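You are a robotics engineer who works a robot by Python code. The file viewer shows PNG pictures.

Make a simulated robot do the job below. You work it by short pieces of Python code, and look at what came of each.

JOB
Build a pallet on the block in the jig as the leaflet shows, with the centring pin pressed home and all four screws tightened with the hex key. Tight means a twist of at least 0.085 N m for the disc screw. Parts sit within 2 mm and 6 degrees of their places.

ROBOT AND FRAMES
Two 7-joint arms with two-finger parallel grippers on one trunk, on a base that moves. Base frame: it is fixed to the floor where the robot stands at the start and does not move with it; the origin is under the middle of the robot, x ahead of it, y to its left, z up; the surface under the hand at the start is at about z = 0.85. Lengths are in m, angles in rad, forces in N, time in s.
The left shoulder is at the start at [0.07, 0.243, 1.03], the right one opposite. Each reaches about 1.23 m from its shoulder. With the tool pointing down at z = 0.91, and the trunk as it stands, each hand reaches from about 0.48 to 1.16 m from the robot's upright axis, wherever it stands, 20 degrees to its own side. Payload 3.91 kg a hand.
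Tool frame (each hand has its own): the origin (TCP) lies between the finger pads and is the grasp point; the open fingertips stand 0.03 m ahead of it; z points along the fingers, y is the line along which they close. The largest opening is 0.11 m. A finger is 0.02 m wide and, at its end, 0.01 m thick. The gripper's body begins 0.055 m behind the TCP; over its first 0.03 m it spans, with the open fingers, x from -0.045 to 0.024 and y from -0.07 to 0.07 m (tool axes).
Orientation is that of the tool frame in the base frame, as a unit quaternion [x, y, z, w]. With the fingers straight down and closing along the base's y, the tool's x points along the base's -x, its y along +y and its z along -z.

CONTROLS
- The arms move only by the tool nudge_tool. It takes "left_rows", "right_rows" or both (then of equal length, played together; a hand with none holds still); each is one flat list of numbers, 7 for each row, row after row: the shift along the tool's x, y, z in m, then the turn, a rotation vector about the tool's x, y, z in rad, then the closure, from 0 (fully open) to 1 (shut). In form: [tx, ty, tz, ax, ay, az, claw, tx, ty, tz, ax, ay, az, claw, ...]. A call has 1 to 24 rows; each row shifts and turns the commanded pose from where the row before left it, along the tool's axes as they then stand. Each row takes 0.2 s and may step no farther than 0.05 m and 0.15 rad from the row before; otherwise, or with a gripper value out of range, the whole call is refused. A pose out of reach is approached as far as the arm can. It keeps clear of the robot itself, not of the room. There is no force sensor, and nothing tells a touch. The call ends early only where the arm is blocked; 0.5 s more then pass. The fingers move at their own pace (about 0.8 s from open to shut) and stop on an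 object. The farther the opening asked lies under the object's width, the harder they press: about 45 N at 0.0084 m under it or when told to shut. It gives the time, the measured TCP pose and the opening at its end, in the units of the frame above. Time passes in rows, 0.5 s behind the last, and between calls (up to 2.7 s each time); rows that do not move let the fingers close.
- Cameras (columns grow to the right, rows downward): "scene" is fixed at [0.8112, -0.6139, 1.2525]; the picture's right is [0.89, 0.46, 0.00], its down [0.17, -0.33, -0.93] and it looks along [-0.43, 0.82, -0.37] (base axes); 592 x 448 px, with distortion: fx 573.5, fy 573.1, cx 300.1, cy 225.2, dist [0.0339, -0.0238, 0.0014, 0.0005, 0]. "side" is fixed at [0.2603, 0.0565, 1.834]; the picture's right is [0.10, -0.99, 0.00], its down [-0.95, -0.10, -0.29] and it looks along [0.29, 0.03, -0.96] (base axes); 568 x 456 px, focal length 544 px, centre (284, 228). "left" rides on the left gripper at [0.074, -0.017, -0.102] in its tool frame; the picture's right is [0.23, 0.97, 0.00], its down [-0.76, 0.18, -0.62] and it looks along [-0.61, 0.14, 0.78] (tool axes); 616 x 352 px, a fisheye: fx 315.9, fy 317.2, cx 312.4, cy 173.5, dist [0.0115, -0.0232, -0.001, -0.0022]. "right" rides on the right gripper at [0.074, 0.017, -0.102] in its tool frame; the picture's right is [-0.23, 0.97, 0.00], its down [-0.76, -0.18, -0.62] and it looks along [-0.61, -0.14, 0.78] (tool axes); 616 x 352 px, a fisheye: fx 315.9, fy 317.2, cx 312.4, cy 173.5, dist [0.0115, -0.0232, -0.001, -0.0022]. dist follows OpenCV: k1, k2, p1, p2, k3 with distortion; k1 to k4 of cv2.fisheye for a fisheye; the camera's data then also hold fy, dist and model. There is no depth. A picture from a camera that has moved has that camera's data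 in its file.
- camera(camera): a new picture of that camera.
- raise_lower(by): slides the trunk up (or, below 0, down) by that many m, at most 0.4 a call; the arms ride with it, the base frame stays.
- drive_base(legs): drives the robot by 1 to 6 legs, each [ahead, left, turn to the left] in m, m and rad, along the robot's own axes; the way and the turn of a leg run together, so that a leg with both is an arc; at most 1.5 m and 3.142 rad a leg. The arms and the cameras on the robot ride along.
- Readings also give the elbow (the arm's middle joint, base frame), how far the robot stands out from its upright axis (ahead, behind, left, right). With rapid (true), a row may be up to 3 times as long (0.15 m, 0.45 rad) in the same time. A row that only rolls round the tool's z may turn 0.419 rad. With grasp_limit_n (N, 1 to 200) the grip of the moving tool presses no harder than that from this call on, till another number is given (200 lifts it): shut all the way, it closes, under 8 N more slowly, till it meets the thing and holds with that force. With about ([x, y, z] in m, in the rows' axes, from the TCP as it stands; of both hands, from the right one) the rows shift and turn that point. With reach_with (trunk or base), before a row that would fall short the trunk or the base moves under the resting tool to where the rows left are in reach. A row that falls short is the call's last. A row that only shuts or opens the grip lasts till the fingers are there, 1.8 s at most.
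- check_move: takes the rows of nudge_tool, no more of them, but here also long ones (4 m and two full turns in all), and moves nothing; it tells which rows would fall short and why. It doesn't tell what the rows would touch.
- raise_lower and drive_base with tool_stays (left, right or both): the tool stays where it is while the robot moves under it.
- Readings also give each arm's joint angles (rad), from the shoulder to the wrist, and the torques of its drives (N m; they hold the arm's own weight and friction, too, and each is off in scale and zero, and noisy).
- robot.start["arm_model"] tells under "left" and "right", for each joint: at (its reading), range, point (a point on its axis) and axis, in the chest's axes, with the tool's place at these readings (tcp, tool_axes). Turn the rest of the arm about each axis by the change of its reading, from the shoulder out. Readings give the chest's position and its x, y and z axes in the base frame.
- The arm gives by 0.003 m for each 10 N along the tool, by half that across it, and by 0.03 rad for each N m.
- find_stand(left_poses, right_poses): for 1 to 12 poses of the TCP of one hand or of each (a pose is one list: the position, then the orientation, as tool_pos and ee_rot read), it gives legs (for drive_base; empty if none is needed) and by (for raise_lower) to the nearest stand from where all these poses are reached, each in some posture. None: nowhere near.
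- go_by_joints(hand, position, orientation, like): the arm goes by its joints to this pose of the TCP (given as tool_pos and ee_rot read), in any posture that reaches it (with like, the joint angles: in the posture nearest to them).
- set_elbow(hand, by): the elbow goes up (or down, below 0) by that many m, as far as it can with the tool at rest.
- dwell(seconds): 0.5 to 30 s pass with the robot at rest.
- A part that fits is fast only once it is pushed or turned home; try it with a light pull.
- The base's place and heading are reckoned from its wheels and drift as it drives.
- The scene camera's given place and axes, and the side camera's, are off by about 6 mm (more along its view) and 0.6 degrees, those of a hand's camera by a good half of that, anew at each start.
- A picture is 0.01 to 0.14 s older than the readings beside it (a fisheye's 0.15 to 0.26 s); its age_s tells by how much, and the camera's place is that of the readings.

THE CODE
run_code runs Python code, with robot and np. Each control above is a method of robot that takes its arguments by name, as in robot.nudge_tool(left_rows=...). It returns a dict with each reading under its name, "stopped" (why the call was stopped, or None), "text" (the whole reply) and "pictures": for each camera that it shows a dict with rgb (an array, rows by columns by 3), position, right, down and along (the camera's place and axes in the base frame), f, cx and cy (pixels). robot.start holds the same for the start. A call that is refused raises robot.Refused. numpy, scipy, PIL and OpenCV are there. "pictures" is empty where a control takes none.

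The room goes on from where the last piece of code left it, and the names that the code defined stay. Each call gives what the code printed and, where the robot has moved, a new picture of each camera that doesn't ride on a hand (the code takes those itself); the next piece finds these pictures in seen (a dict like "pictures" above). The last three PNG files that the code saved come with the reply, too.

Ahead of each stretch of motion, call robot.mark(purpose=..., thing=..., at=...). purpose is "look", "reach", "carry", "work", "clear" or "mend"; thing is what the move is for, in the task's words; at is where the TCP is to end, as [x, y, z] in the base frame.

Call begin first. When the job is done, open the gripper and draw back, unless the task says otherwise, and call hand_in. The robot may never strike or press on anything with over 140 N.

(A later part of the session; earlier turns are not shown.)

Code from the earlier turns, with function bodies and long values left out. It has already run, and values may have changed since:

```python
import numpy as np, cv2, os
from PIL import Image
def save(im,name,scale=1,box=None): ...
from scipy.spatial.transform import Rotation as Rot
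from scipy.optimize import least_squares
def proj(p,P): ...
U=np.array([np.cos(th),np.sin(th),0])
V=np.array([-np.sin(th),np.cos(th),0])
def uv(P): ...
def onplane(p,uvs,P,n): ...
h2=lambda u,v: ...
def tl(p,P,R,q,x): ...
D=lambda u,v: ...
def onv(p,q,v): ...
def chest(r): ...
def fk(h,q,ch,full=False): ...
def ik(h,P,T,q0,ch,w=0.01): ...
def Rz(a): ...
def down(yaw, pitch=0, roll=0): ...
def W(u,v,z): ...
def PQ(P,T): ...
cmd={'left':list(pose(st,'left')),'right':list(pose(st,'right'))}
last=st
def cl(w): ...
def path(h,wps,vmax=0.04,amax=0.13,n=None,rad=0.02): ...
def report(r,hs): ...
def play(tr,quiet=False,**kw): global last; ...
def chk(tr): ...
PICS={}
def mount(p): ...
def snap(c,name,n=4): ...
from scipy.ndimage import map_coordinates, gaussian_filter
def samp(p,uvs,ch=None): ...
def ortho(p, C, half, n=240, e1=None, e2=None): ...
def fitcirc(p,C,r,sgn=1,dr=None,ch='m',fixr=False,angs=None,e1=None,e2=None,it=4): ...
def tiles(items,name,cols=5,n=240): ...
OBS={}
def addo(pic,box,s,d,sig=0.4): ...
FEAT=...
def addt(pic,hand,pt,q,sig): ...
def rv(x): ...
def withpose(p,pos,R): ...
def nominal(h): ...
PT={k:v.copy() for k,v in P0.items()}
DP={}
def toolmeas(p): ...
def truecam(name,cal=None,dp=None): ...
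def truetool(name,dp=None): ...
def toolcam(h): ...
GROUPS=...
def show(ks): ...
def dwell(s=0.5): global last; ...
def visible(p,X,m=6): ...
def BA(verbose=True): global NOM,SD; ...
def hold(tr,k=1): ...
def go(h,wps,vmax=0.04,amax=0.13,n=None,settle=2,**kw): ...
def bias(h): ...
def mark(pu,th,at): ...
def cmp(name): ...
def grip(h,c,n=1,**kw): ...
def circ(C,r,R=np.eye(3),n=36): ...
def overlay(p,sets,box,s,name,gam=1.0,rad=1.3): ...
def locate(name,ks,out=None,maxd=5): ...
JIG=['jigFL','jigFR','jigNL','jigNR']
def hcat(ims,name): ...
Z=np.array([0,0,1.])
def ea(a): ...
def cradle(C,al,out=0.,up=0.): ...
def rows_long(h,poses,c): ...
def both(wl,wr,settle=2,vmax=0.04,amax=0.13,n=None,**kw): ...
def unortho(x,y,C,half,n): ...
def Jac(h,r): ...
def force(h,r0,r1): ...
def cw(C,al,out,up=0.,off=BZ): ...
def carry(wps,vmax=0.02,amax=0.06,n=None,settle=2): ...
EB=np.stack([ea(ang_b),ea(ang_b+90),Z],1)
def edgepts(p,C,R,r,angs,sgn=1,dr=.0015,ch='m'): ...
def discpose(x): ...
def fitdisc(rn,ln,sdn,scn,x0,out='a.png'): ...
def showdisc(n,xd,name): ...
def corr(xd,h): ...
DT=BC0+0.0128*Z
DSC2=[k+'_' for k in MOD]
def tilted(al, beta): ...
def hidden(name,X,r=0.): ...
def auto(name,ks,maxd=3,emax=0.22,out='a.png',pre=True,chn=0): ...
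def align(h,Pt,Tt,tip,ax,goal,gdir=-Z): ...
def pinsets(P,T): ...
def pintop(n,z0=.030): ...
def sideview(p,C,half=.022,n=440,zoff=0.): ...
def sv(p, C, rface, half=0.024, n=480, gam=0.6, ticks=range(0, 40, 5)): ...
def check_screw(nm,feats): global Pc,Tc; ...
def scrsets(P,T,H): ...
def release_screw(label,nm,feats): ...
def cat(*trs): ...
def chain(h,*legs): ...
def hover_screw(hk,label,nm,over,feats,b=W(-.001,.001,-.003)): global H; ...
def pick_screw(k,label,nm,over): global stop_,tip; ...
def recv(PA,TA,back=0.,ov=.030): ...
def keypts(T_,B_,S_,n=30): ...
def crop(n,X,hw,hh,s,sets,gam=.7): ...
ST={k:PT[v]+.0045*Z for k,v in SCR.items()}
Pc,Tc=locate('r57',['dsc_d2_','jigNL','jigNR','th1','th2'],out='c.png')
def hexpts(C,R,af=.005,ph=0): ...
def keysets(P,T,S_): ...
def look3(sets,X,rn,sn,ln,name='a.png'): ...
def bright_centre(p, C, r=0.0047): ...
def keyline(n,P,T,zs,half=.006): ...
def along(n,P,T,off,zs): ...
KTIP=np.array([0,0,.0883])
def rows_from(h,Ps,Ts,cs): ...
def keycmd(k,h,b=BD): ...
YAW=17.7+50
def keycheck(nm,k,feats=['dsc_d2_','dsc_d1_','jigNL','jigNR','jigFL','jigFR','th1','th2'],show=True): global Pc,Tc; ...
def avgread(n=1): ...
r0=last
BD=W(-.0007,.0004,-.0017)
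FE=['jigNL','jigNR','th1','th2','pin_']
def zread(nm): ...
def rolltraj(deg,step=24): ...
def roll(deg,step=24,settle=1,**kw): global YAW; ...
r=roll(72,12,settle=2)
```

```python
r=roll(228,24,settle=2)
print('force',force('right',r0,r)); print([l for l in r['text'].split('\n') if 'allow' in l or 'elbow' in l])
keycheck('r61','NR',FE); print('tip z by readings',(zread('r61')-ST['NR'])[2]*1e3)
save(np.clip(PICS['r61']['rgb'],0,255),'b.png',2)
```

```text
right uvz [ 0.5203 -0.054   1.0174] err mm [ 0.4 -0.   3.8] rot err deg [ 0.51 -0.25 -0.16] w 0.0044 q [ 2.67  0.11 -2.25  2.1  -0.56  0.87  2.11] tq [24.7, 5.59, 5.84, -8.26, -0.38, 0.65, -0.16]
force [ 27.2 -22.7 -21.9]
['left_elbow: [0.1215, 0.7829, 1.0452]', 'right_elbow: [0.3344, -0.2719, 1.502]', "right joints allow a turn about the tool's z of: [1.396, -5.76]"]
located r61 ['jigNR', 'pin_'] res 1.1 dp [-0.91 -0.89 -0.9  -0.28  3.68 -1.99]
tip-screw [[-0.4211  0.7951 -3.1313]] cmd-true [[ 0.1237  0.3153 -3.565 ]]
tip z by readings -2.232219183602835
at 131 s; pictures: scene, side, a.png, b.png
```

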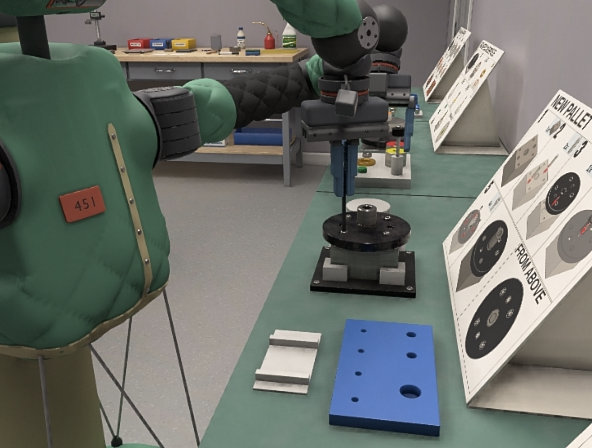

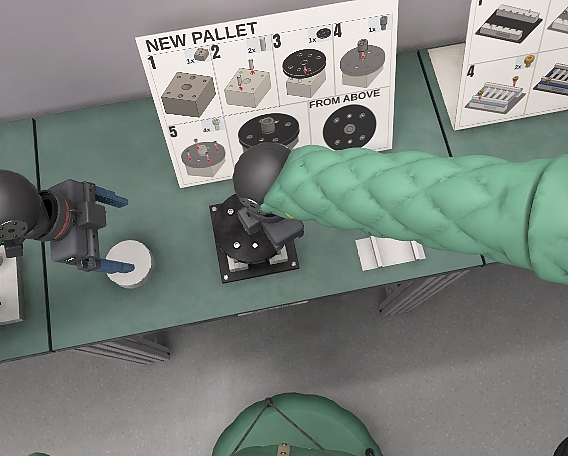

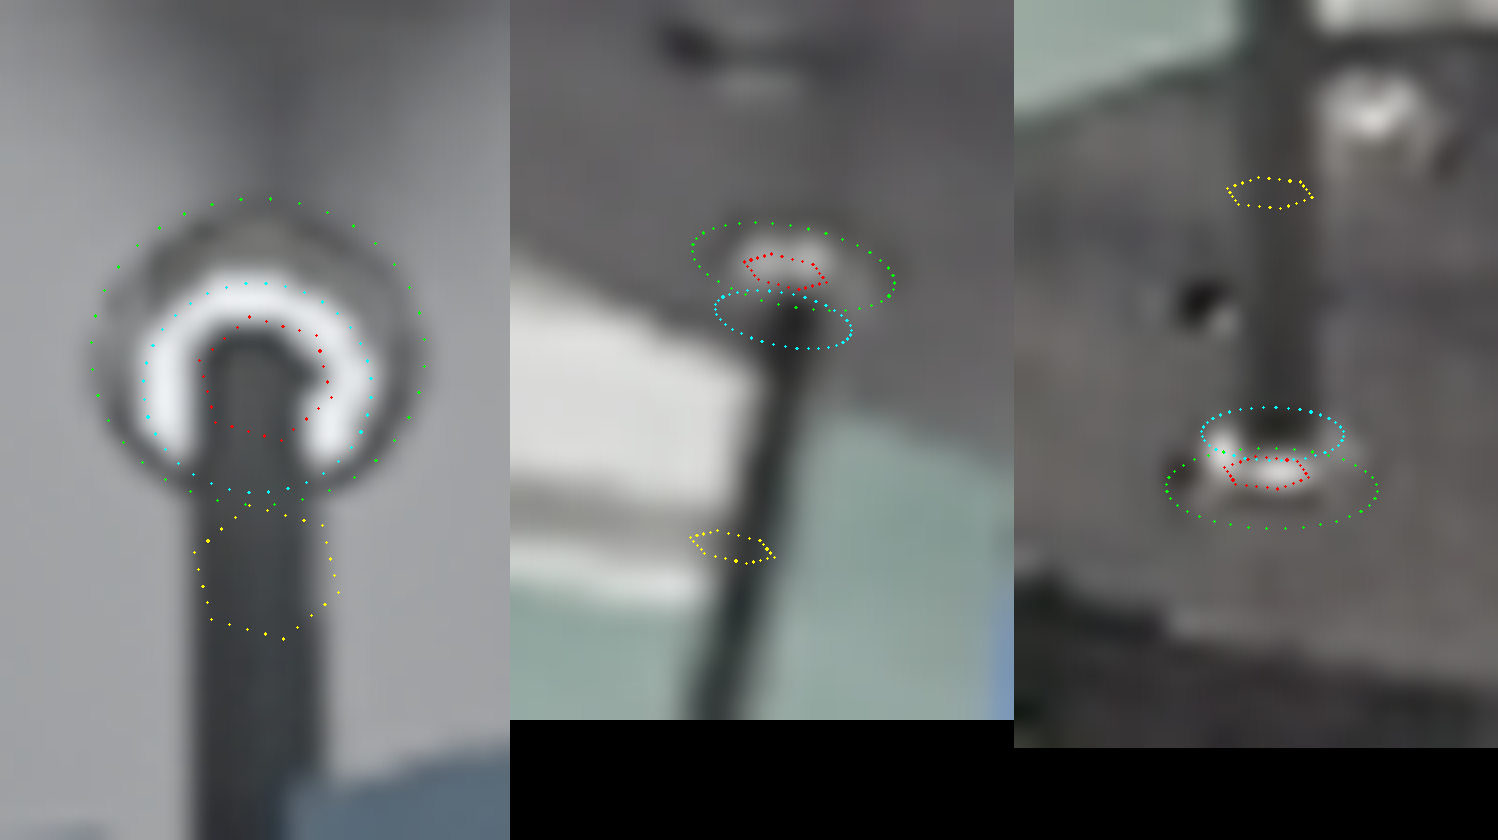

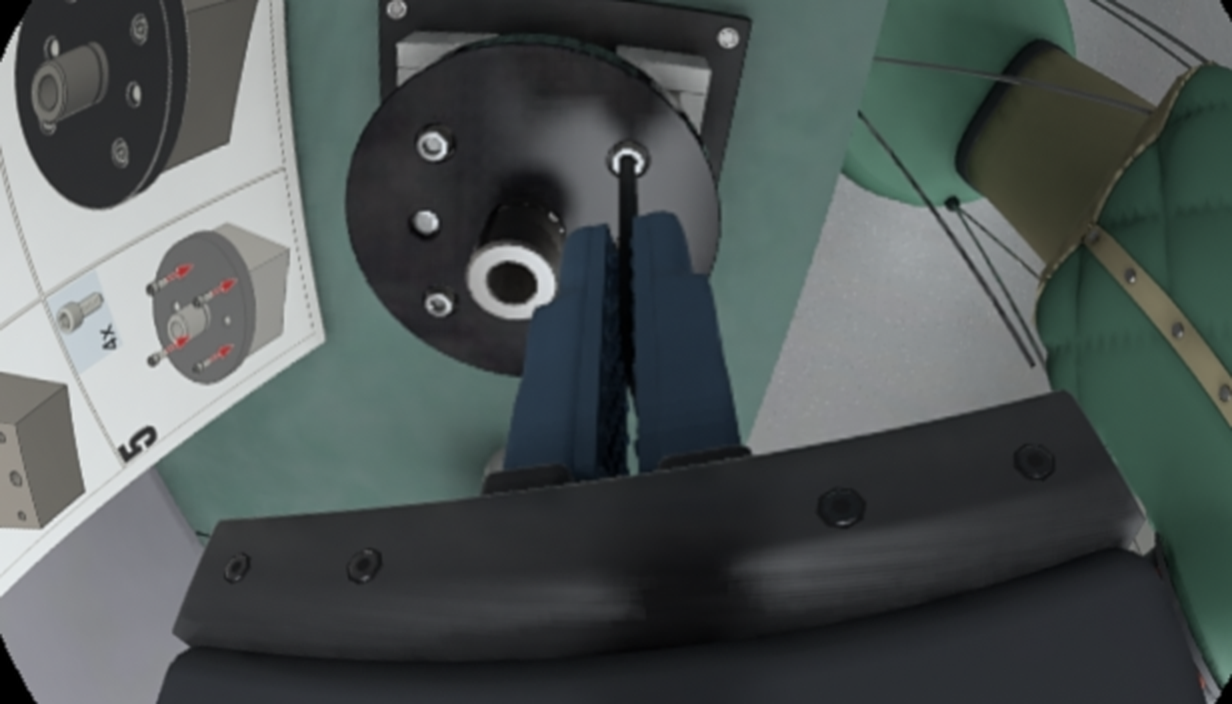

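```python
ZT={'NR':-0.001}   # how far the screw has sunk
def zrows(dzs):
    P,T=cmd['right']; return np.array([P+d*Z for d in dzs]),np.array([T]*len(dzs)),np.ones(len(dzs))
def seq(*fs):
    sv_=[x.copy() for x in cmd['right']]; out=[]
    for f in fs:
        t=f(); out.append(t); cmd['right']=[t[0][-1],t[1][-1]]
    cmd['right']=sv_; return cat(*out)
def rewind(k,deg,sunk,press=.005):
    global YAW
    zc=cmd['right'][0][2]; zup=keycmd(k,sunk+.0045,BD)[2]; zdn=keycmd(k,sunk-press,BD)[2]
    tr=seq(lambda:zrows([(zup-zc)*.6,zup-zc]),lambda:rolltraj(-deg),lambda:zrows([(zdn-zup)*x for x in(.25,.55,.8,1,1)]))
    r=play({'right':tr}); YAW+=deg; return r
r=rewind('NR',303,-.001)
print('force',force('right',r0,r))
keycheck('r62','NR',FE); print('tip z by readings',(zread('r62')-ST['NR'])[2]*1e3)
def track(a,b,X,hw=22,hh=22):
    """shift (mm right, mm up) of the patch round the world point X from picture a to picture b (fixed camera)"""
    p=truecam(a); q=proj(p,X)[0].round().astype(int); A_=np.asarray(PICS[a]['rgb'],np.float32).mean(2); B_=np.asarray(PICS[b]['rgb'],np.float32).mean(2)
    t=A_[q[1]-hh:q[1]+hh,q[0]-hw:q[0]+hw]; Wm=np.array([[1,0,q[0]-hw],[0,1,q[1]-hh]],np.float32)
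    cc,Wm=cv2.findTransformECC(t,B_,Wm,cv2.MOTION_TRANSLATION,(3,100,1e-6),None,3)
    d=Wm[:,2]-[q[0]-hw,q[1]-hh]; J=np.stack([(proj(p,X+.001*e)-proj(p,X))[0] for e in(U,Z)],1)
    return np.linalg.solve(J,d).round(2),round(cc,3)
print(track('r59s','r62s',Pc+.06*Z,25,25),track('r58s','r59s',Pc+.06*Z,25,25))
```

```text
right uvz [ 0.5197 -0.0544  1.0186] err mm [-0.2 -0.4  6. ] rot err deg [ 0.04 -0.25  0.02] w 0.0044 q [ 1.83  0.35 -1.44  2.1  -1.26  1.63 -2.6 ] tq [33.71, -1.23, 16.77, -3.49, -0.39, -0.05, -0.06]
force [  2.    1.1 -12.5]
located r62 ['jigNL', 'th1', 'th2'] res 0.5 dp [-1.39 -0.07 -0.16  0.35  3.13 -0.31]
tip-screw [[-1.3563 -0.1616 -2.1065]] cmd-true [[ 0.8148  0.5291 -5.5934]]
tip z by readings -1.9406703798046099
(array([0.28, 0.15]), 0.976) (array([-0.61, -1.88]), 0.966)
at 135 s; pictures: scene, side, a.png
```

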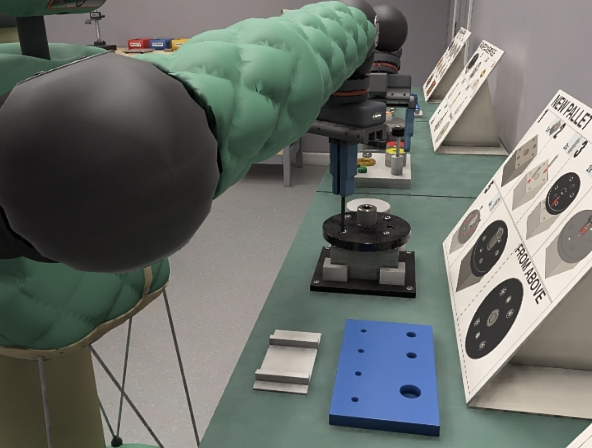

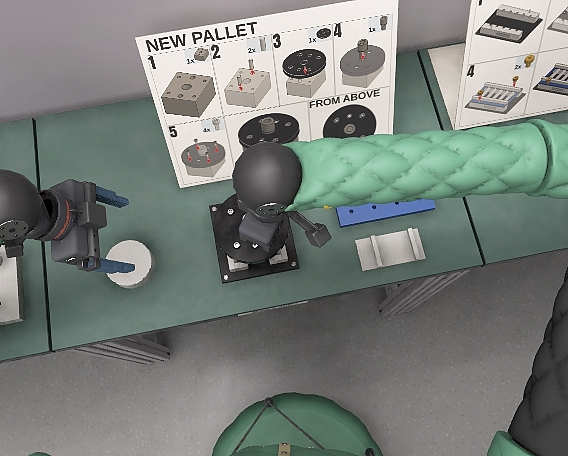

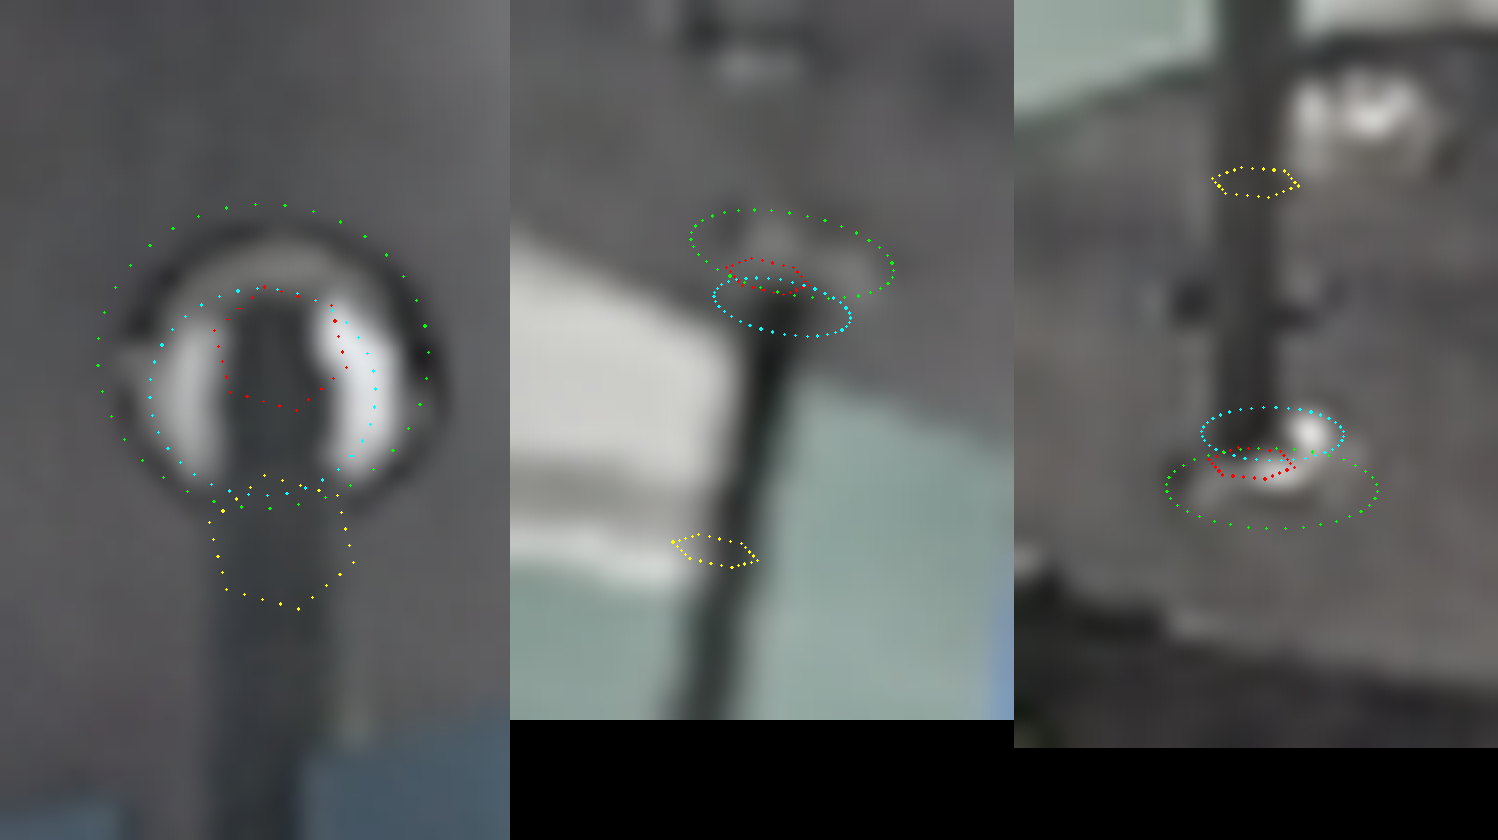

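```python
mark('mend','hex key',ST['NR']+.091*Z)
r=go('right',[(keycmd('NR',-.001+.0035,BD),None)],n=2)
snap('right','r63',6); snap('left','r63l',6); snap('scene','r63s',6)
for k in ST:
    PT['h'+k]=ST[k].copy(); FEAT['h'+k]=(.0047,-1)
PT['dwN']=PT['blk_dnear']+.0105*Z; PT['dwF']=PT['blk_dfar']+.0105*Z; FEAT['dwN']=FEAT['dwF']=(.0043,-1)
PT['pin_']=PT['dsc_c_']+.031*Z; FEAT['pin_']=(.0074,1)
def keyhide(name,X,r):
    P,T=truetool(name); p=truecam(name); q=proj(p,P+np.outer(np.linspace(.03,.089,30),T[:,2])); c=proj(p,X)[0]; rp=np.linalg.norm(proj(p,X+r*U)[0]-c)
    return np.linalg.norm(q-c,axis=1).min()<rp+6
def pinhide(name,X,r):
    p=truecam(name); L=p['position']+np.linspace(0,1,400)[:,None]*(X-p['position']); c=PT['dsc_c_']
    return ((np.linalg.norm(L[:,:2]-c[:2],axis=1)<.014+r)&(L[:,2]<c[2]+.031)).any()
def dischide(name,X,r):
    p=truecam(name); L=p['position']+np.linspace(0,1,600)[:,None]*(X-p['position']); c=PT['dsc_c_']; d=L-c
    a=(np.linalg.norm(d[:,:2],axis=1)<.0655+r*1.3)&(d[:,2]<.001)&(d[:,2]>-.013)
    e=np.abs(d@EB); b=(e[:,0]<.0585+r)&(e[:,1]<.052+r)&(d[:,2]<-.04)&(d[:,2]>-.062); b2=(e[:,0]<.048+r)&(e[:,1]<.041+r)&(d[:,2]<-.012)
    return (a|b|b2).any()
def usable(name,ks):
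    out=[]
    for k in ks:
        X,r=PT[k],FEAT[k][0]
        if PICS[name]['cam']=='right' and keyhide(name,X,r): continue
        if k!='pin_' and pinhide(name,X,r): continue
        if k[:3] in('jig',) and dischide(name,X,r): continue
        out.append(k)
    return out
for i,k in enumerate(['s1','s2','s3','s4']): PT['th'+k]=np.r_[PT[k][:2],PT['th1'][2]]; FEAT['th'+k]=(.0037,1)
PT['thp']=np.r_[PT['pin'][:2],PT['th1'][2]]; FEAT['thp']=(.011,1)
ALLF=['hNL','hFL','hFR','dwN','dwF','pin_','th1','th2','thp','ths1','ths2']+JIG
its=[]
for n in('r57','r58','r60','r61','r63'):
    DP[n]=np.zeros(6)
    for k in[k for k in OBS if k[0]==n]: OBS.pop(k)
    it=auto(n,usable(n,ALLF),maxd=4,out=None); its+=[x[:4]+(n+' '+x[4],) for x in it]
tiles(its,'a.png',9,160)
```

```text
right uvz [ 0.52   -0.0542  1.0228] err mm [ 0.2 -0.2  1.7] rot err deg [ 0.11 -0.35  0.02] w 0.0044 q [ 1.84  0.35 -1.44  2.1  -1.25  1.63 -2.6 ] tq [38.16, 1.29, 22.65, -4.58, 0.11, 0.01, -0.18]
at 136 s; pictures: scene, side, a.png
```

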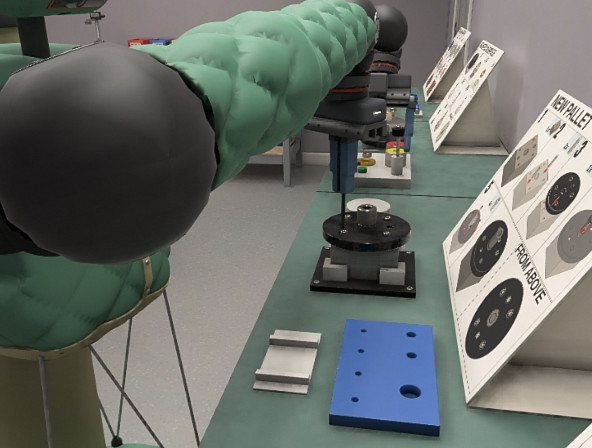

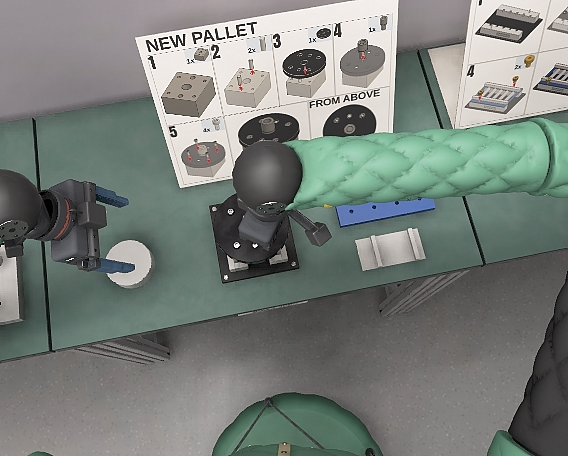

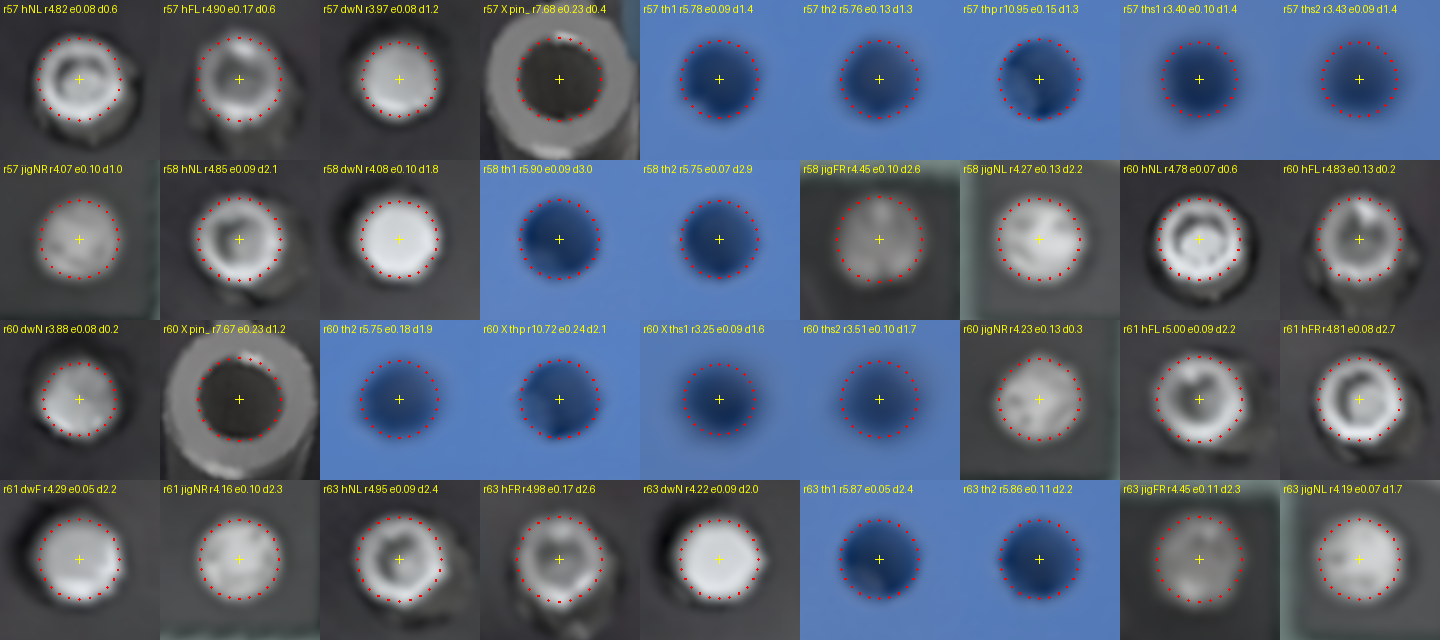

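```python
for k in list(OBS):
    if k[1] in DSC2 or k[0] in('r26','r27','r28','r29','r30','r32','r35','r36','r37','r38','r40','r41','r42','r43','r45','r46','r47','r49','r50','r59','r62','r34','r39b','r44b','r48b'): OBS.pop(k)
for n in('r59','r62'):
    DP[n]=np.zeros(6); auto(n,usable(n,ALLF),maxd=4,out=None)
for n in('l57','r58l','r63l'): auto(n,['jigFL','jigNL'],maxd=4,out=None)
auto('r24',['th1','th2','jigFR'],out=None); auto('r20',['th1','th2'],out=None)
GROUPS[:]=[g for g in GROUPS if g is not DSC2]+[['hNL','hFL','hFR'],['dwN','dwF'],['th1','th2','thp','ths1','ths2','trayFL']]
BA(); show(['hNL','hFL','hFR','dwN','dwF','pin_','blk_c','blk_sNL','blk_sFL','blk_sFR','blk_sNR','blk_dnear','blk_dfar'])
```

```text
rms 0.54 n 850 outliers [(('pose', 'r44a'), 3.4)]
scene [ -2.5   1.   -3.5  -7.8   9.4 -13.8] +- [0.7 0.9 0.9 1.  1.4 0.8]
side [-1.4  0.6 -1.8  3.1  3.1 -2.6] +- [3.4 3.  1.6 2.9 3.6 1.2]
left [-0.5 -0.2 -0.8 -1.6  1.5  1. ] +- [0.5 0.5 0.5 2.1 2.4 2.3]
right [-0.6 -1.2  2.1  0.3  1.7  3.3] +- [0.2 0.2 0.3 0.8 1.2 0.8]
r58 [-0.72 -0.36  0.04 -1.07  2.03 -2.27]
r58l [-0.17 -0.25  0.16 -0.81  0.07 -0.75]
r59 [ 0.07 -0.06 -0.17  0.03  0.43 -0.71]
r60 [ 0.07  0.02 -0.2   1.18  0.47  2.07]
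r61 [-0.34 -0.06 -0.03  0.04  0.92 -0.39]
r62 [-0.54 -0.11  0.07  0.03  1.2  -0.27]
r63 [-0.27 -0.37 -0.86 -0.5   0.68  0.4 ]
r63l [ 0.18 -0.02  0.14 -0.29 -0.61  0.27]
hNL [522.13   8.45 931.85] +- [0.19 0.32 0.56]
hFL [583.97   7.66 931.84] +- [0.32 0.37 0.56]
hFR [583.36 -54.09 931.87] +- [0.32 0.31 0.58]
dwN [516.58 -22.3  925.11] +- [0.2  0.27 0.67]
dwF [588.59 -22.88 925.11] +- [0.35 0.54 0.73]
Traceback (most recent call last):
  File "code78", line 9, in <module>
    BA(); show(['hNL','hFL','hFR','dwN','dwF','pin_','blk_c','blk_sNL','blk_sFL','blk_sFR','blk_sNR','blk_dnear','blk_dfar'])
          ~~~~^^^^^^^^^^^^^^^^^^^^^^^^^^^^^^^^^^^^^^^^^^^^^^^^^^^^^^^^^^^^^^^^^^^^^^^^^^^^^^^^^^^^^^^^^^^^^^^^^^^^^^^^^^^^^^^
  File "code11", line 112, in show
    for k in ks: print(k,np.round(uv(PT[k])[0]*1e3,2),'+-',np.round(SD[k]*1e3,2))
                                                                    ~~^^^
KeyError: 'pin_'
at 136 s; pictures: none, as the robot has not moved
```

```python
for k in('NL','FL','FR'): ST[k]=PT['h'+k].copy()
ST['NR']=ST['NL']+ST['FR']-ST['FL']; print(uv(ST['NR'])*1e3,uv(PT['blk_sNR'])*1e3)
ST['NR'][:2]=(ST['NR'][:2]+PT['blk_sNR'][:2])/2
PT['hNR']=ST['NR'].copy(); FEAT['hNR']=(.0047,-1)
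def keyobs(n,P,T,zs,x0=0.,half=.0055):
    p=truecam(n); out=[]
    for z in zs:
        C=P+T@np.array([x0*(z-.012)/.076,0,z]); d=C-p['position']; e1=np.cross(d,T[:,2]); e1/=np.linalg.norm(e1)
        s=np.linspace(-half,half,111); I=np.mean([samp(p,proj(p,C+dz*T[:,2]+s[:,None]*e1),1) for dz in np.linspace(-.001,.001,5)],0)
        g=np.gradient(gaussian_filter(np.sqrt(np.clip(I,0,None)),2)); 
        best=max(((min(-g[i],g[j])*2+(g[j]-g[i])*.25,i,j) for i in range(2,70) for j in range(i+42,min(i+62,109))))
        _,i,j=best; c=min(-g[i],g[j])
        if c>.04: out.append((z,C+e1*(s[i]+s[j])/2,e1,min(c,.25)))
    return out
def keyfit(nm,P,T,x0=0.):
    for rep in range(2):
        ob=[(o,.15e-3) for o in keyobs(nm+'s',P,T,np.arange(.036,.084,.002),x0)]+[(o,.2e-3) for o in keyobs(nm,P,T,np.arange(.058,.083,.002),x0)]
        def f(x):
            r=[((P+T@np.array([x[0]+x[2]*(z-.088),x[1]+x[3]*(z-.088),z])-X)@e1)/sg*np.sqrt(c/.25) for (z,X,e1,c),sg in ob]
            return np.r_[r,(x[0]-x[2]*.076)/.0005,(x[1]-x[3]*.076)/.0003,x[1]/.0015,x[0]/.004]
        s=least_squares(f,[x0,0,x0/.076,0],x_scale=[1e-3,1e-3,1e-2,1e-2],loss='cauchy',f_scale=1.5); x0=s.x[0]
    return np.array([s.x[0],s.x[1],KTIP[2]]),np.array([s.x[2],s.x[3],1.]),len(ob)
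def feats(k): return [f for f in ['h'+j for j in ST if j!=k and j not in BUSY]+['dwN','dwF','th1','th2','thp']+JIG]
BUSY=set()
TIP=KTIP.copy()
def keymeas(nm,k,new=True,show=True):
    global Pc,Tc,TIP,KAX
    if new: snap('right',nm,6); snap('left',nm+'l',4); snap('scene',nm+'s',6)
    DP[nm]=np.zeros(6); Pc,Tc=locate(nm,usable(nm,feats(k)))
    TIP,KAX,n=keyfit(nm,Pc,Tc,TIP[0]); e=Pc+Tc@TIP-ST[k]
    print(nm,'tip in tool',(TIP[:2]*1e3).round(2),'lean deg',np.degrees(KAX[:2]).round(2),n,'| tip-screw',(uv(e)[0]*1e3).round(2),'| axis-screw',(uv(Pc+Tc@KTIP-ST[k])[0]*1e3).round(2),'| cmd-true',(uv(cmd['right'][0]-Pc)[0]*1e3).round(2))
    if show: look3([hexpts(Pc+Tc@TIP,Tc),hexpts(Pc+Tc@(TIP-KAX*.02),Tc),circ(ST[k]+ZT.get(k,0)*Z,.0047),circ(np.r_[ST[k][:2],DT[2]+.0004],.007)],ST[k]+.004*Z,nm,nm+'s',nm+'l')
    return e
BUSY.add('NR')
for n in('r58','r59','r60','r61','r62','r63'): keymeas(n,'NR',new=False,show=(n=='r63'))
```

```text
[[521.5123 -53.3053 931.8869]] [[521.2846 -53.5695 914.6612]]
located r58 ['hNL', 'dwN', 'th1', 'th2', 'jigFR', 'jigNL'] res 0.6 dp [-0.74 -0.32  0.1  -1.46  2.3  -2.72]
r58 tip in tool [-2.23 -0.18] lean deg [-1.02 -0.01] 36 | tip-screw [-0.35  0.79  0.65] | axis-screw [-1.93 -0.8   0.65] | cmd-true [0.27 0.34 0.25]
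located r59 ['hNL', 'dwN', 'th1', 'th2', 'jigFR', 'jigNL'] res 0.5 dp [ 0.09 -0.04 -0.21 -0.04  0.52 -0.82]
r59 tip in tool [-1.68 -0.05] lean deg [-0.98  0.04] 38 | tip-screw [ 0.18  0.01 -1.59] | axis-screw [-0.94 -1.24 -1.6 ] | cmd-true [0.1  1.02 2.5 ]
located r60 ['hFL', 'hNL', 'dwN', 'th2', 'jigNR'] res 1.6 dp [ 0.13 -0.06 -0.11  1.66  1.05  3.2 ]
r60 tip in tool [-2.02  0.04] lean deg [-0.94 -0.03] 38 | tip-screw [ 0.51 -0.49 -2.04] | axis-screw [-1.38  0.22 -2.04] | cmd-true [ 0.46 -0.09  2.95]
located r61 ['hFL', 'hFR', 'dwF', 'jigNR'] res 0.5 dp [-0.34 -0.06 -0.02  0.17  1.19 -0.66]
r61 tip in tool [-0.8  -0.68] lean deg [-0.46 -0.9 ] 38 | tip-screw [-0.05  1.33 -2.17] | axis-screw [-0.42  0.36 -2.18] | cmd-true [-0.48 -0.25  3.08]
located r62 ['hNL', 'dwN', 'th1', 'th2', 'jigFR', 'jigNL'] res 0.5 dp [-0.55 -0.16  0.15  0.19  1.38 -0.24]
r62 tip in tool [1.04 0.32] lean deg [0.65 0.42] 38 | tip-screw [-2.29 -2.02 -1.72] | axis-screw [-1.41 -1.38 -1.72] | cmd-true [0.2  0.73 2.61]
located r63 ['hNL', 'dwN', 'th1', 'th2', 'jigFR', 'jigNL'] res 0.9 dp [-0.26 -0.34 -1.05 -0.49  0.4   0.35]
r63 tip in tool [1.35 0.43] lean deg [1.06 0.53] 38 | tip-screw [-2.19 -2.27  1.43] | axis-screw [-1.03 -1.45  1.43] | cmd-true [-0.06  0.86 -0.53]
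at 136 s; pictures: a.png
```

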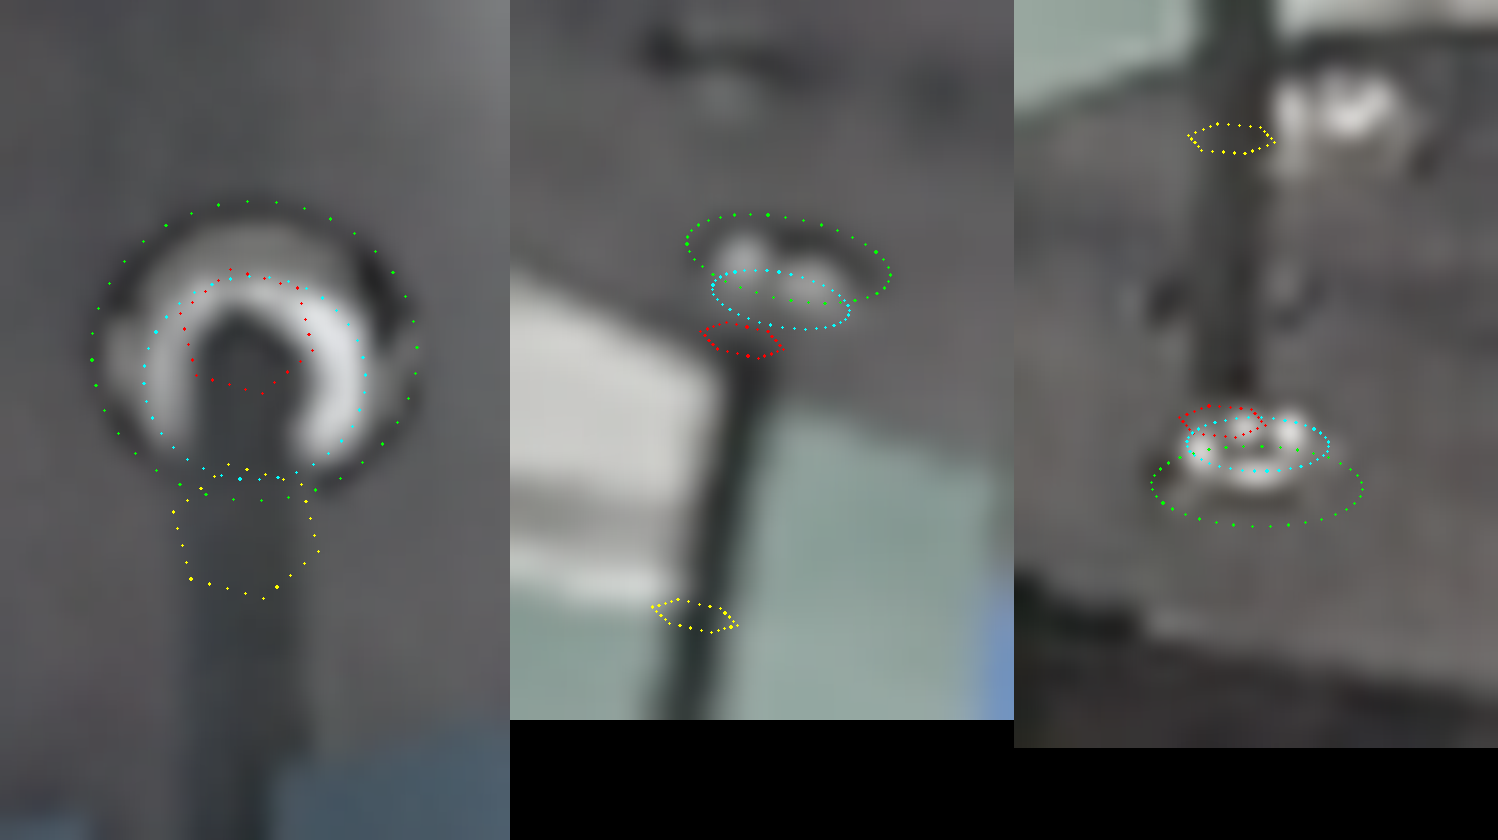

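```python
def crop2(n,X,hw,hh,s,sets,gam=.6):
    p=truecam(n); q=proj(p,X)[0].round().astype(int); return overlay(p,sets,(q[0]-hw,q[1]-hh,q[0]+hw,q[1]+hh),s,None,gam,1.0)
S0=ST['NR']; sets=[circ(S0,.0047),circ(np.r_[S0[:2],DT[2]+.0004],.007)]
hcat([crop2(n,S0,8,10,24,sets) for n in('sc50','sc57','r58s','r63s')],'a.png')
hcat([crop2(n,S0,14,16,14,sets) for n in('r57','r58','r63')],'b.png')
# short arm seen from the scene camera
ims=[]
for n in('r58','r62','r63'):
    P,T=truetool(n); ims.append(crop2(n+'s',P+.02*T[:,2],26,42,9,[keypts(*[P+T@np.array(x) for x in([0,0,.0883],[0,0,-.003],[-.0325,0,-.003])])]))
hcat(ims,'c.png')
```

```text
at 136 s; pictures: a.png, b.png, c.png
```

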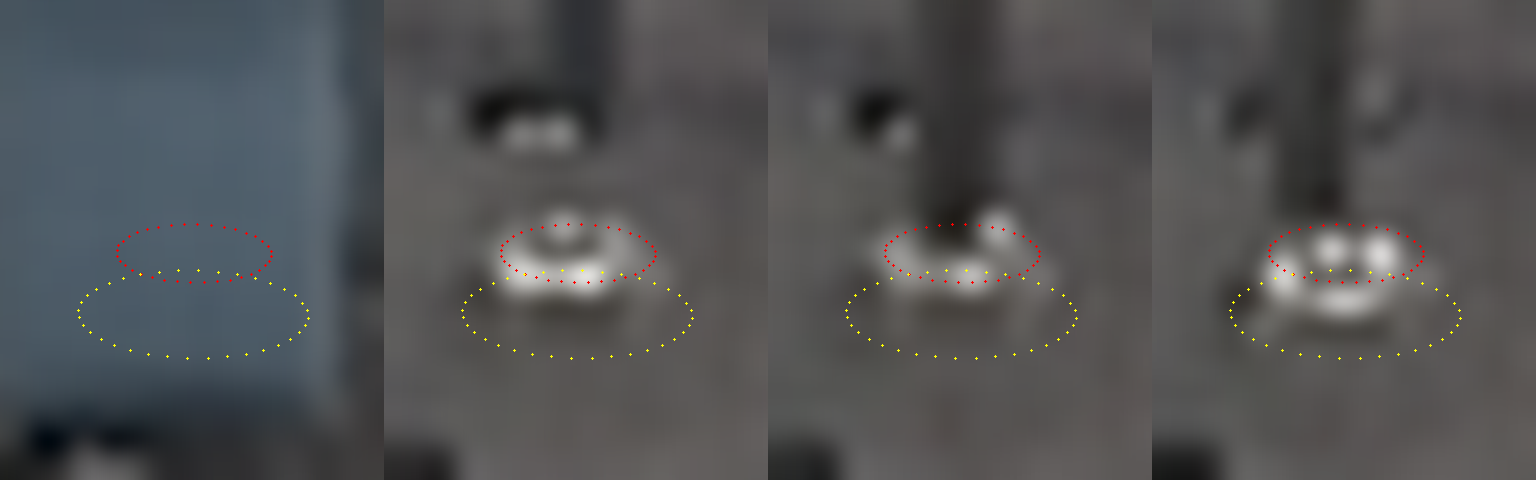

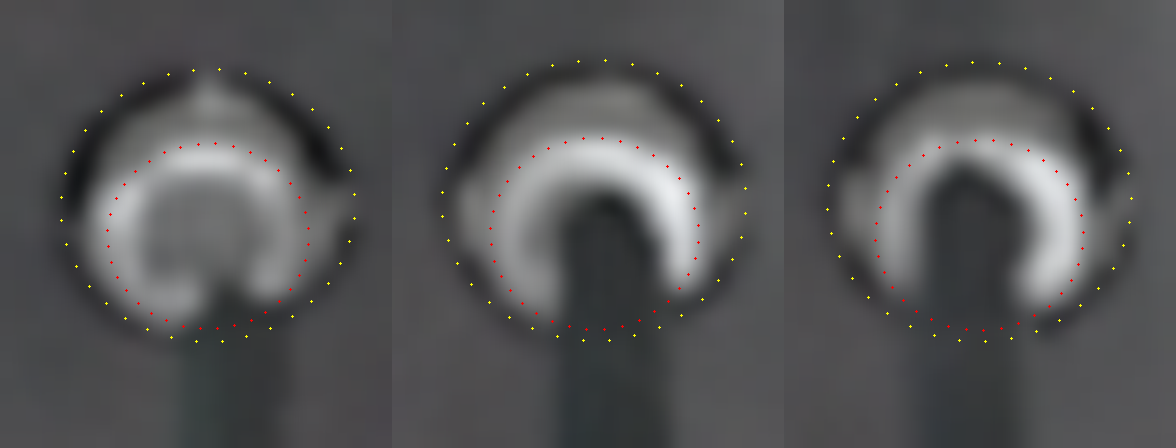

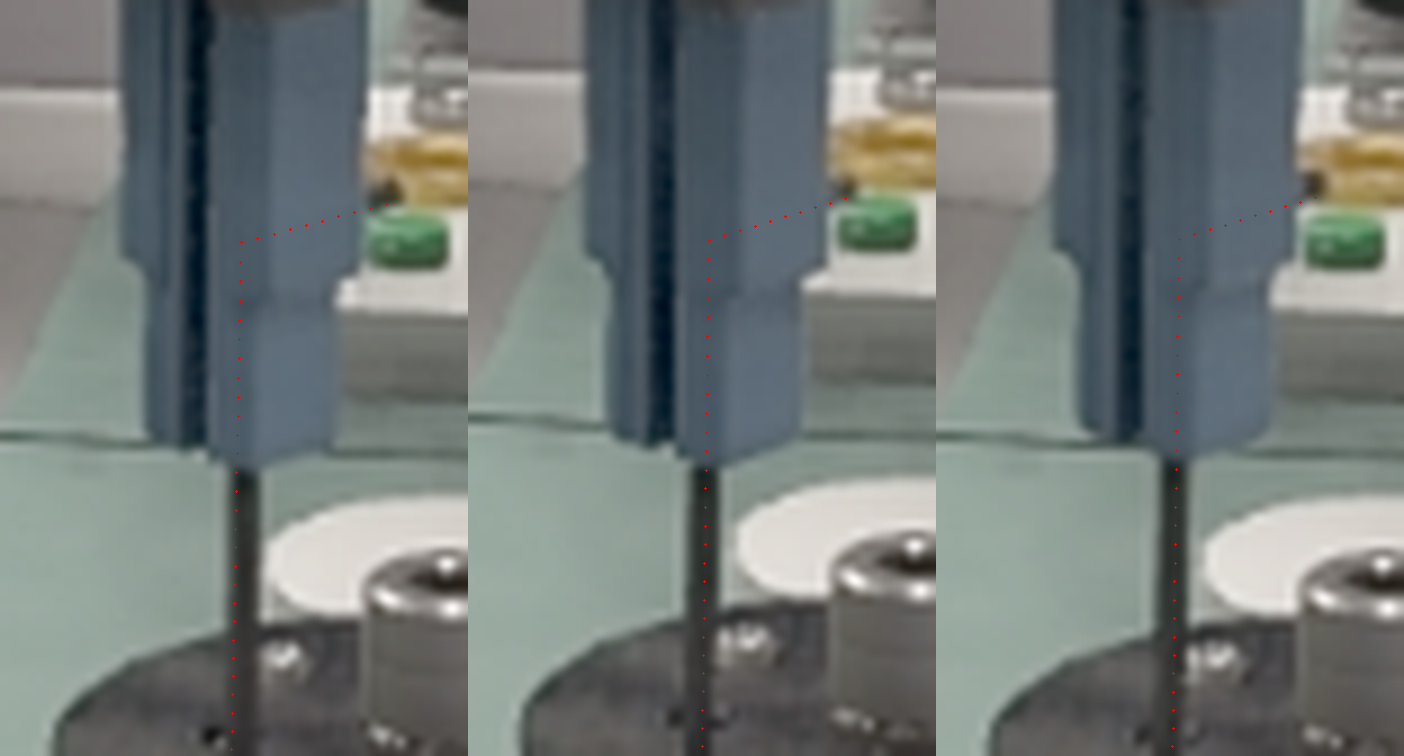

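```python
def harm(n,C,refit=True):
    p=truecam(n)
    if refit: C,_,e=fitcirc(p,C,.0047,-1,dr=.0012,ch=0)
    a=np.radians(np.arange(0,360,5)); out=[]
    d=np.cos(a)[:,None]*U+np.sin(a)[:,None]*V
    def ring(r): return samp(p,proj(p,C+r*d),'m')
    rs=np.arange(.002,.0034,.0002); acc=0; nrm=0
    for r in rs:
        I=ring(r); g=(ring(r+.0002)-ring(r-.0002))/.4   # per mm
        gs=gaussian_filter(g,4,mode='wrap'); res=I-gaussian_filter(I,5,mode='wrap')
        acc+=np.sum(-res*gs*np.exp(6j*a)); nrm+=np.sum(gs*gs)
    c=2*acc/nrm
    return round(float(np.degrees(np.angle(c))/6%60),0),round(float(abs(c)),3)
for k,ns in(('s1',['r1','r3','r33']),('s2',['r1','r2','r2b','r3','r33','r39a']),('s3',['r1','r2','r2b','r3','r10','r11','r39a','r44a']),('s4',['r1','r2','r2b','r3','r10','r25','r44a','r48a'])):
    print(k,[(n,)+harm(n,PT[k]) for n in ns])
for k,ns in(('NL',['r47','r57','r58','r59','r60','r62','r63']),('FL',['r38','r57','r60','r61']),('FR',['r43','r61','r62','r63']),('NR',['r50'])):
    print(k,[(n,)+harm(n,ST[k]) for n in ns])
def stack(ns,C,half=.006,n=300):
    o=[]
    for m in ns:
        p=truecam(m); c,_,e=fitcirc(p,C,.0047,-1,dr=.0012,ch=0); o.append(ortho(p,c,half,n))
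    o=np.mean(o,0); o=o+1.5*(o-gaussian_filter(o,(14,14,0))); return Image.fromarray(np.clip(o,0,255).astype(np.uint8))
hcat([stack(['r57','r60'],ST['NL']),stack(['r58','r59','r62','r63'],ST['NL']),stack(['r61'],ST['FR']),stack(['r2','r2b','r3'],PT['s2']),stack(['r10','r11'],PT['s3'])],'a.png')
```

```text
s1 [('r1', 5.0, 0.053), ('r3', 36.0, 0.031), ('r33', 12.0, 0.23)]
s2 [('r1', 32.0, 0.047), ('r2', 1.0, 0.013), ('r2b', 59.0, 0.031), ('r3', 15.0, 0.036), ('r33', 5.0, 0.155), ('r39a', 12.0, 0.222)]
s3 [('r1', 42.0, 0.067), ('r2', 9.0, 0.02), ('r2b', 57.0, 0.025), ('r3', 53.0, 0.078), ('r10', 46.0, 0.015), ('r11', 12.0, 0.066), ('r39a', 58.0, 0.153), ('r44a', 5.0, 0.207)]
s4 [('r1', 3.0, 0.06), ('r2', 30.0, 0.014), ('r2b', 53.0, 0.096), ('r3', 8.0, 0.036), ('r10', 57.0, 0.028), ('r25', 21.0, 0.006), ('r44a', 3.0, 0.149), ('r48a', 6.0, 0.228)]
NL [('r47', 14.0, 0.218), ('r57', 35.0, 0.039), ('r58', 57.0, 0.017), ('r59', 39.0, 0.059), ('r60', 32.0, 0.036), ('r62', 43.0, 0.04), ('r63', 38.0, 0.066)]
FL [('r38', 11.0, 0.156), ('r57', 20.0, 0.126), ('r60', 14.0, 0.184), ('r61', 45.0, 0.086)]
FR [('r43', 13.0, 0.225), ('r61', 27.0, 0.009), ('r62', 31.0, 0.084), ('r63', 21.0, 0.109)]
NR [('r50', 10.0, 0.148)]
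at 136 s; pictures: a.png
```

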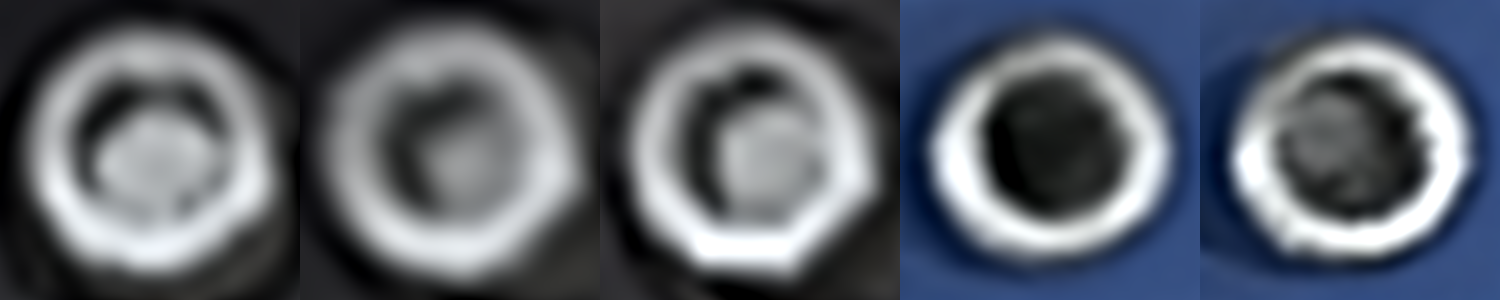

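```python
print(YAW, uv(cmd['right'][0]), KTIP, {k:uv(v) for k,v in ST.items()})
d=keymeas('r64','NR')
```

```text
70.69999999999999 [[ 0.5199 -0.054   1.0211]] [0.     0.     0.0883] {'NR': array([[ 0.5214, -0.0534,  0.9319]]), 'FL': array([[0.584 , 0.0077, 0.9318]]), 'FR': array([[ 0.5834, -0.0541,  0.9319]]), 'NL': array([[0.5221, 0.0084, 0.9318]])}
located r64 ['hNL', 'dwN', 'th1', 'th2', 'jigFR', 'jigNL'] res 0.9 dp [-0.26 -0.34 -1.05 -0.46  0.38  0.38]
r64 tip in tool [1.31 0.43] lean deg [1.01 0.51] 38 | tip-screw [-2.16 -2.23  1.43] | axis-screw [-1.03 -1.44  1.43] | cmd-true [-0.06  0.86 -0.53]
at 136 s; pictures: a.png
```

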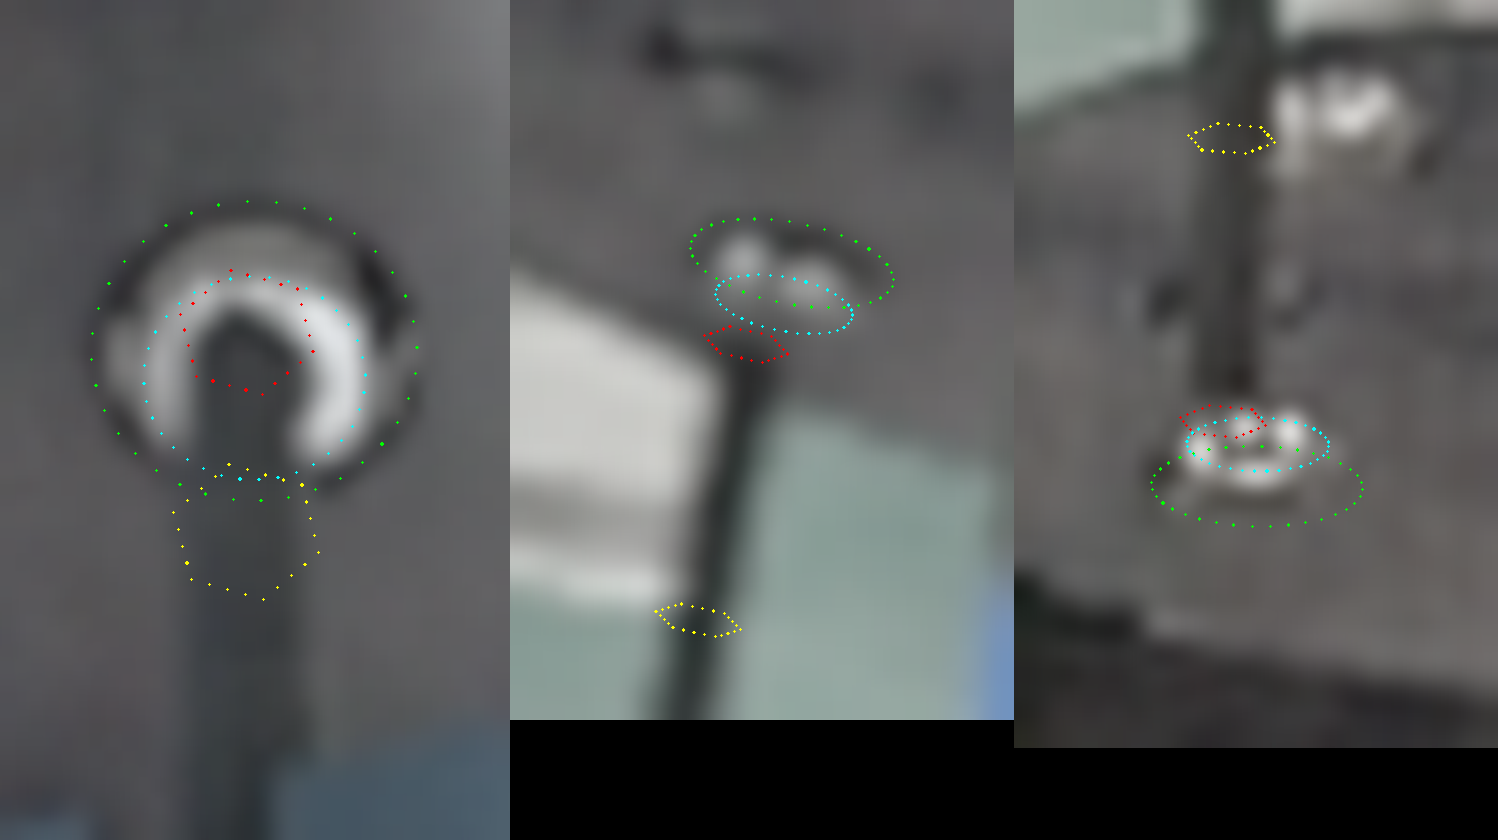

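```python
from PIL import Image
for nm in ['r64','r64l','r64s']:
    im=np.asarray(PICS[nm]['rgb']).astype(np.uint8); Image.fromarray(im).resize((im.shape[1]*2,im.shape[0]*2),Image.LANCZOS).save(nm+'.png')
print(last.keys())
```

```text
dict_keys(['stopped', 'text', 't', 'left_tool_pos', 'left_ee_rot', 'left_width', 'left_joint angles', 'left_joint torques', 'left_elbow', 'right_tool_pos', 'right_ee_rot', 'right_width', 'right_joint angles', 'right_joint torques', 'right_elbow', "right joints allow a turn about the tool's z of", 'trunk travel left (down, up)', 'robot x, y, heading', 'stands out', 'chest position', 'chest axes', 'pictures'])
at 136 s; pictures: r64.png, r64l.png, r64s.png
```

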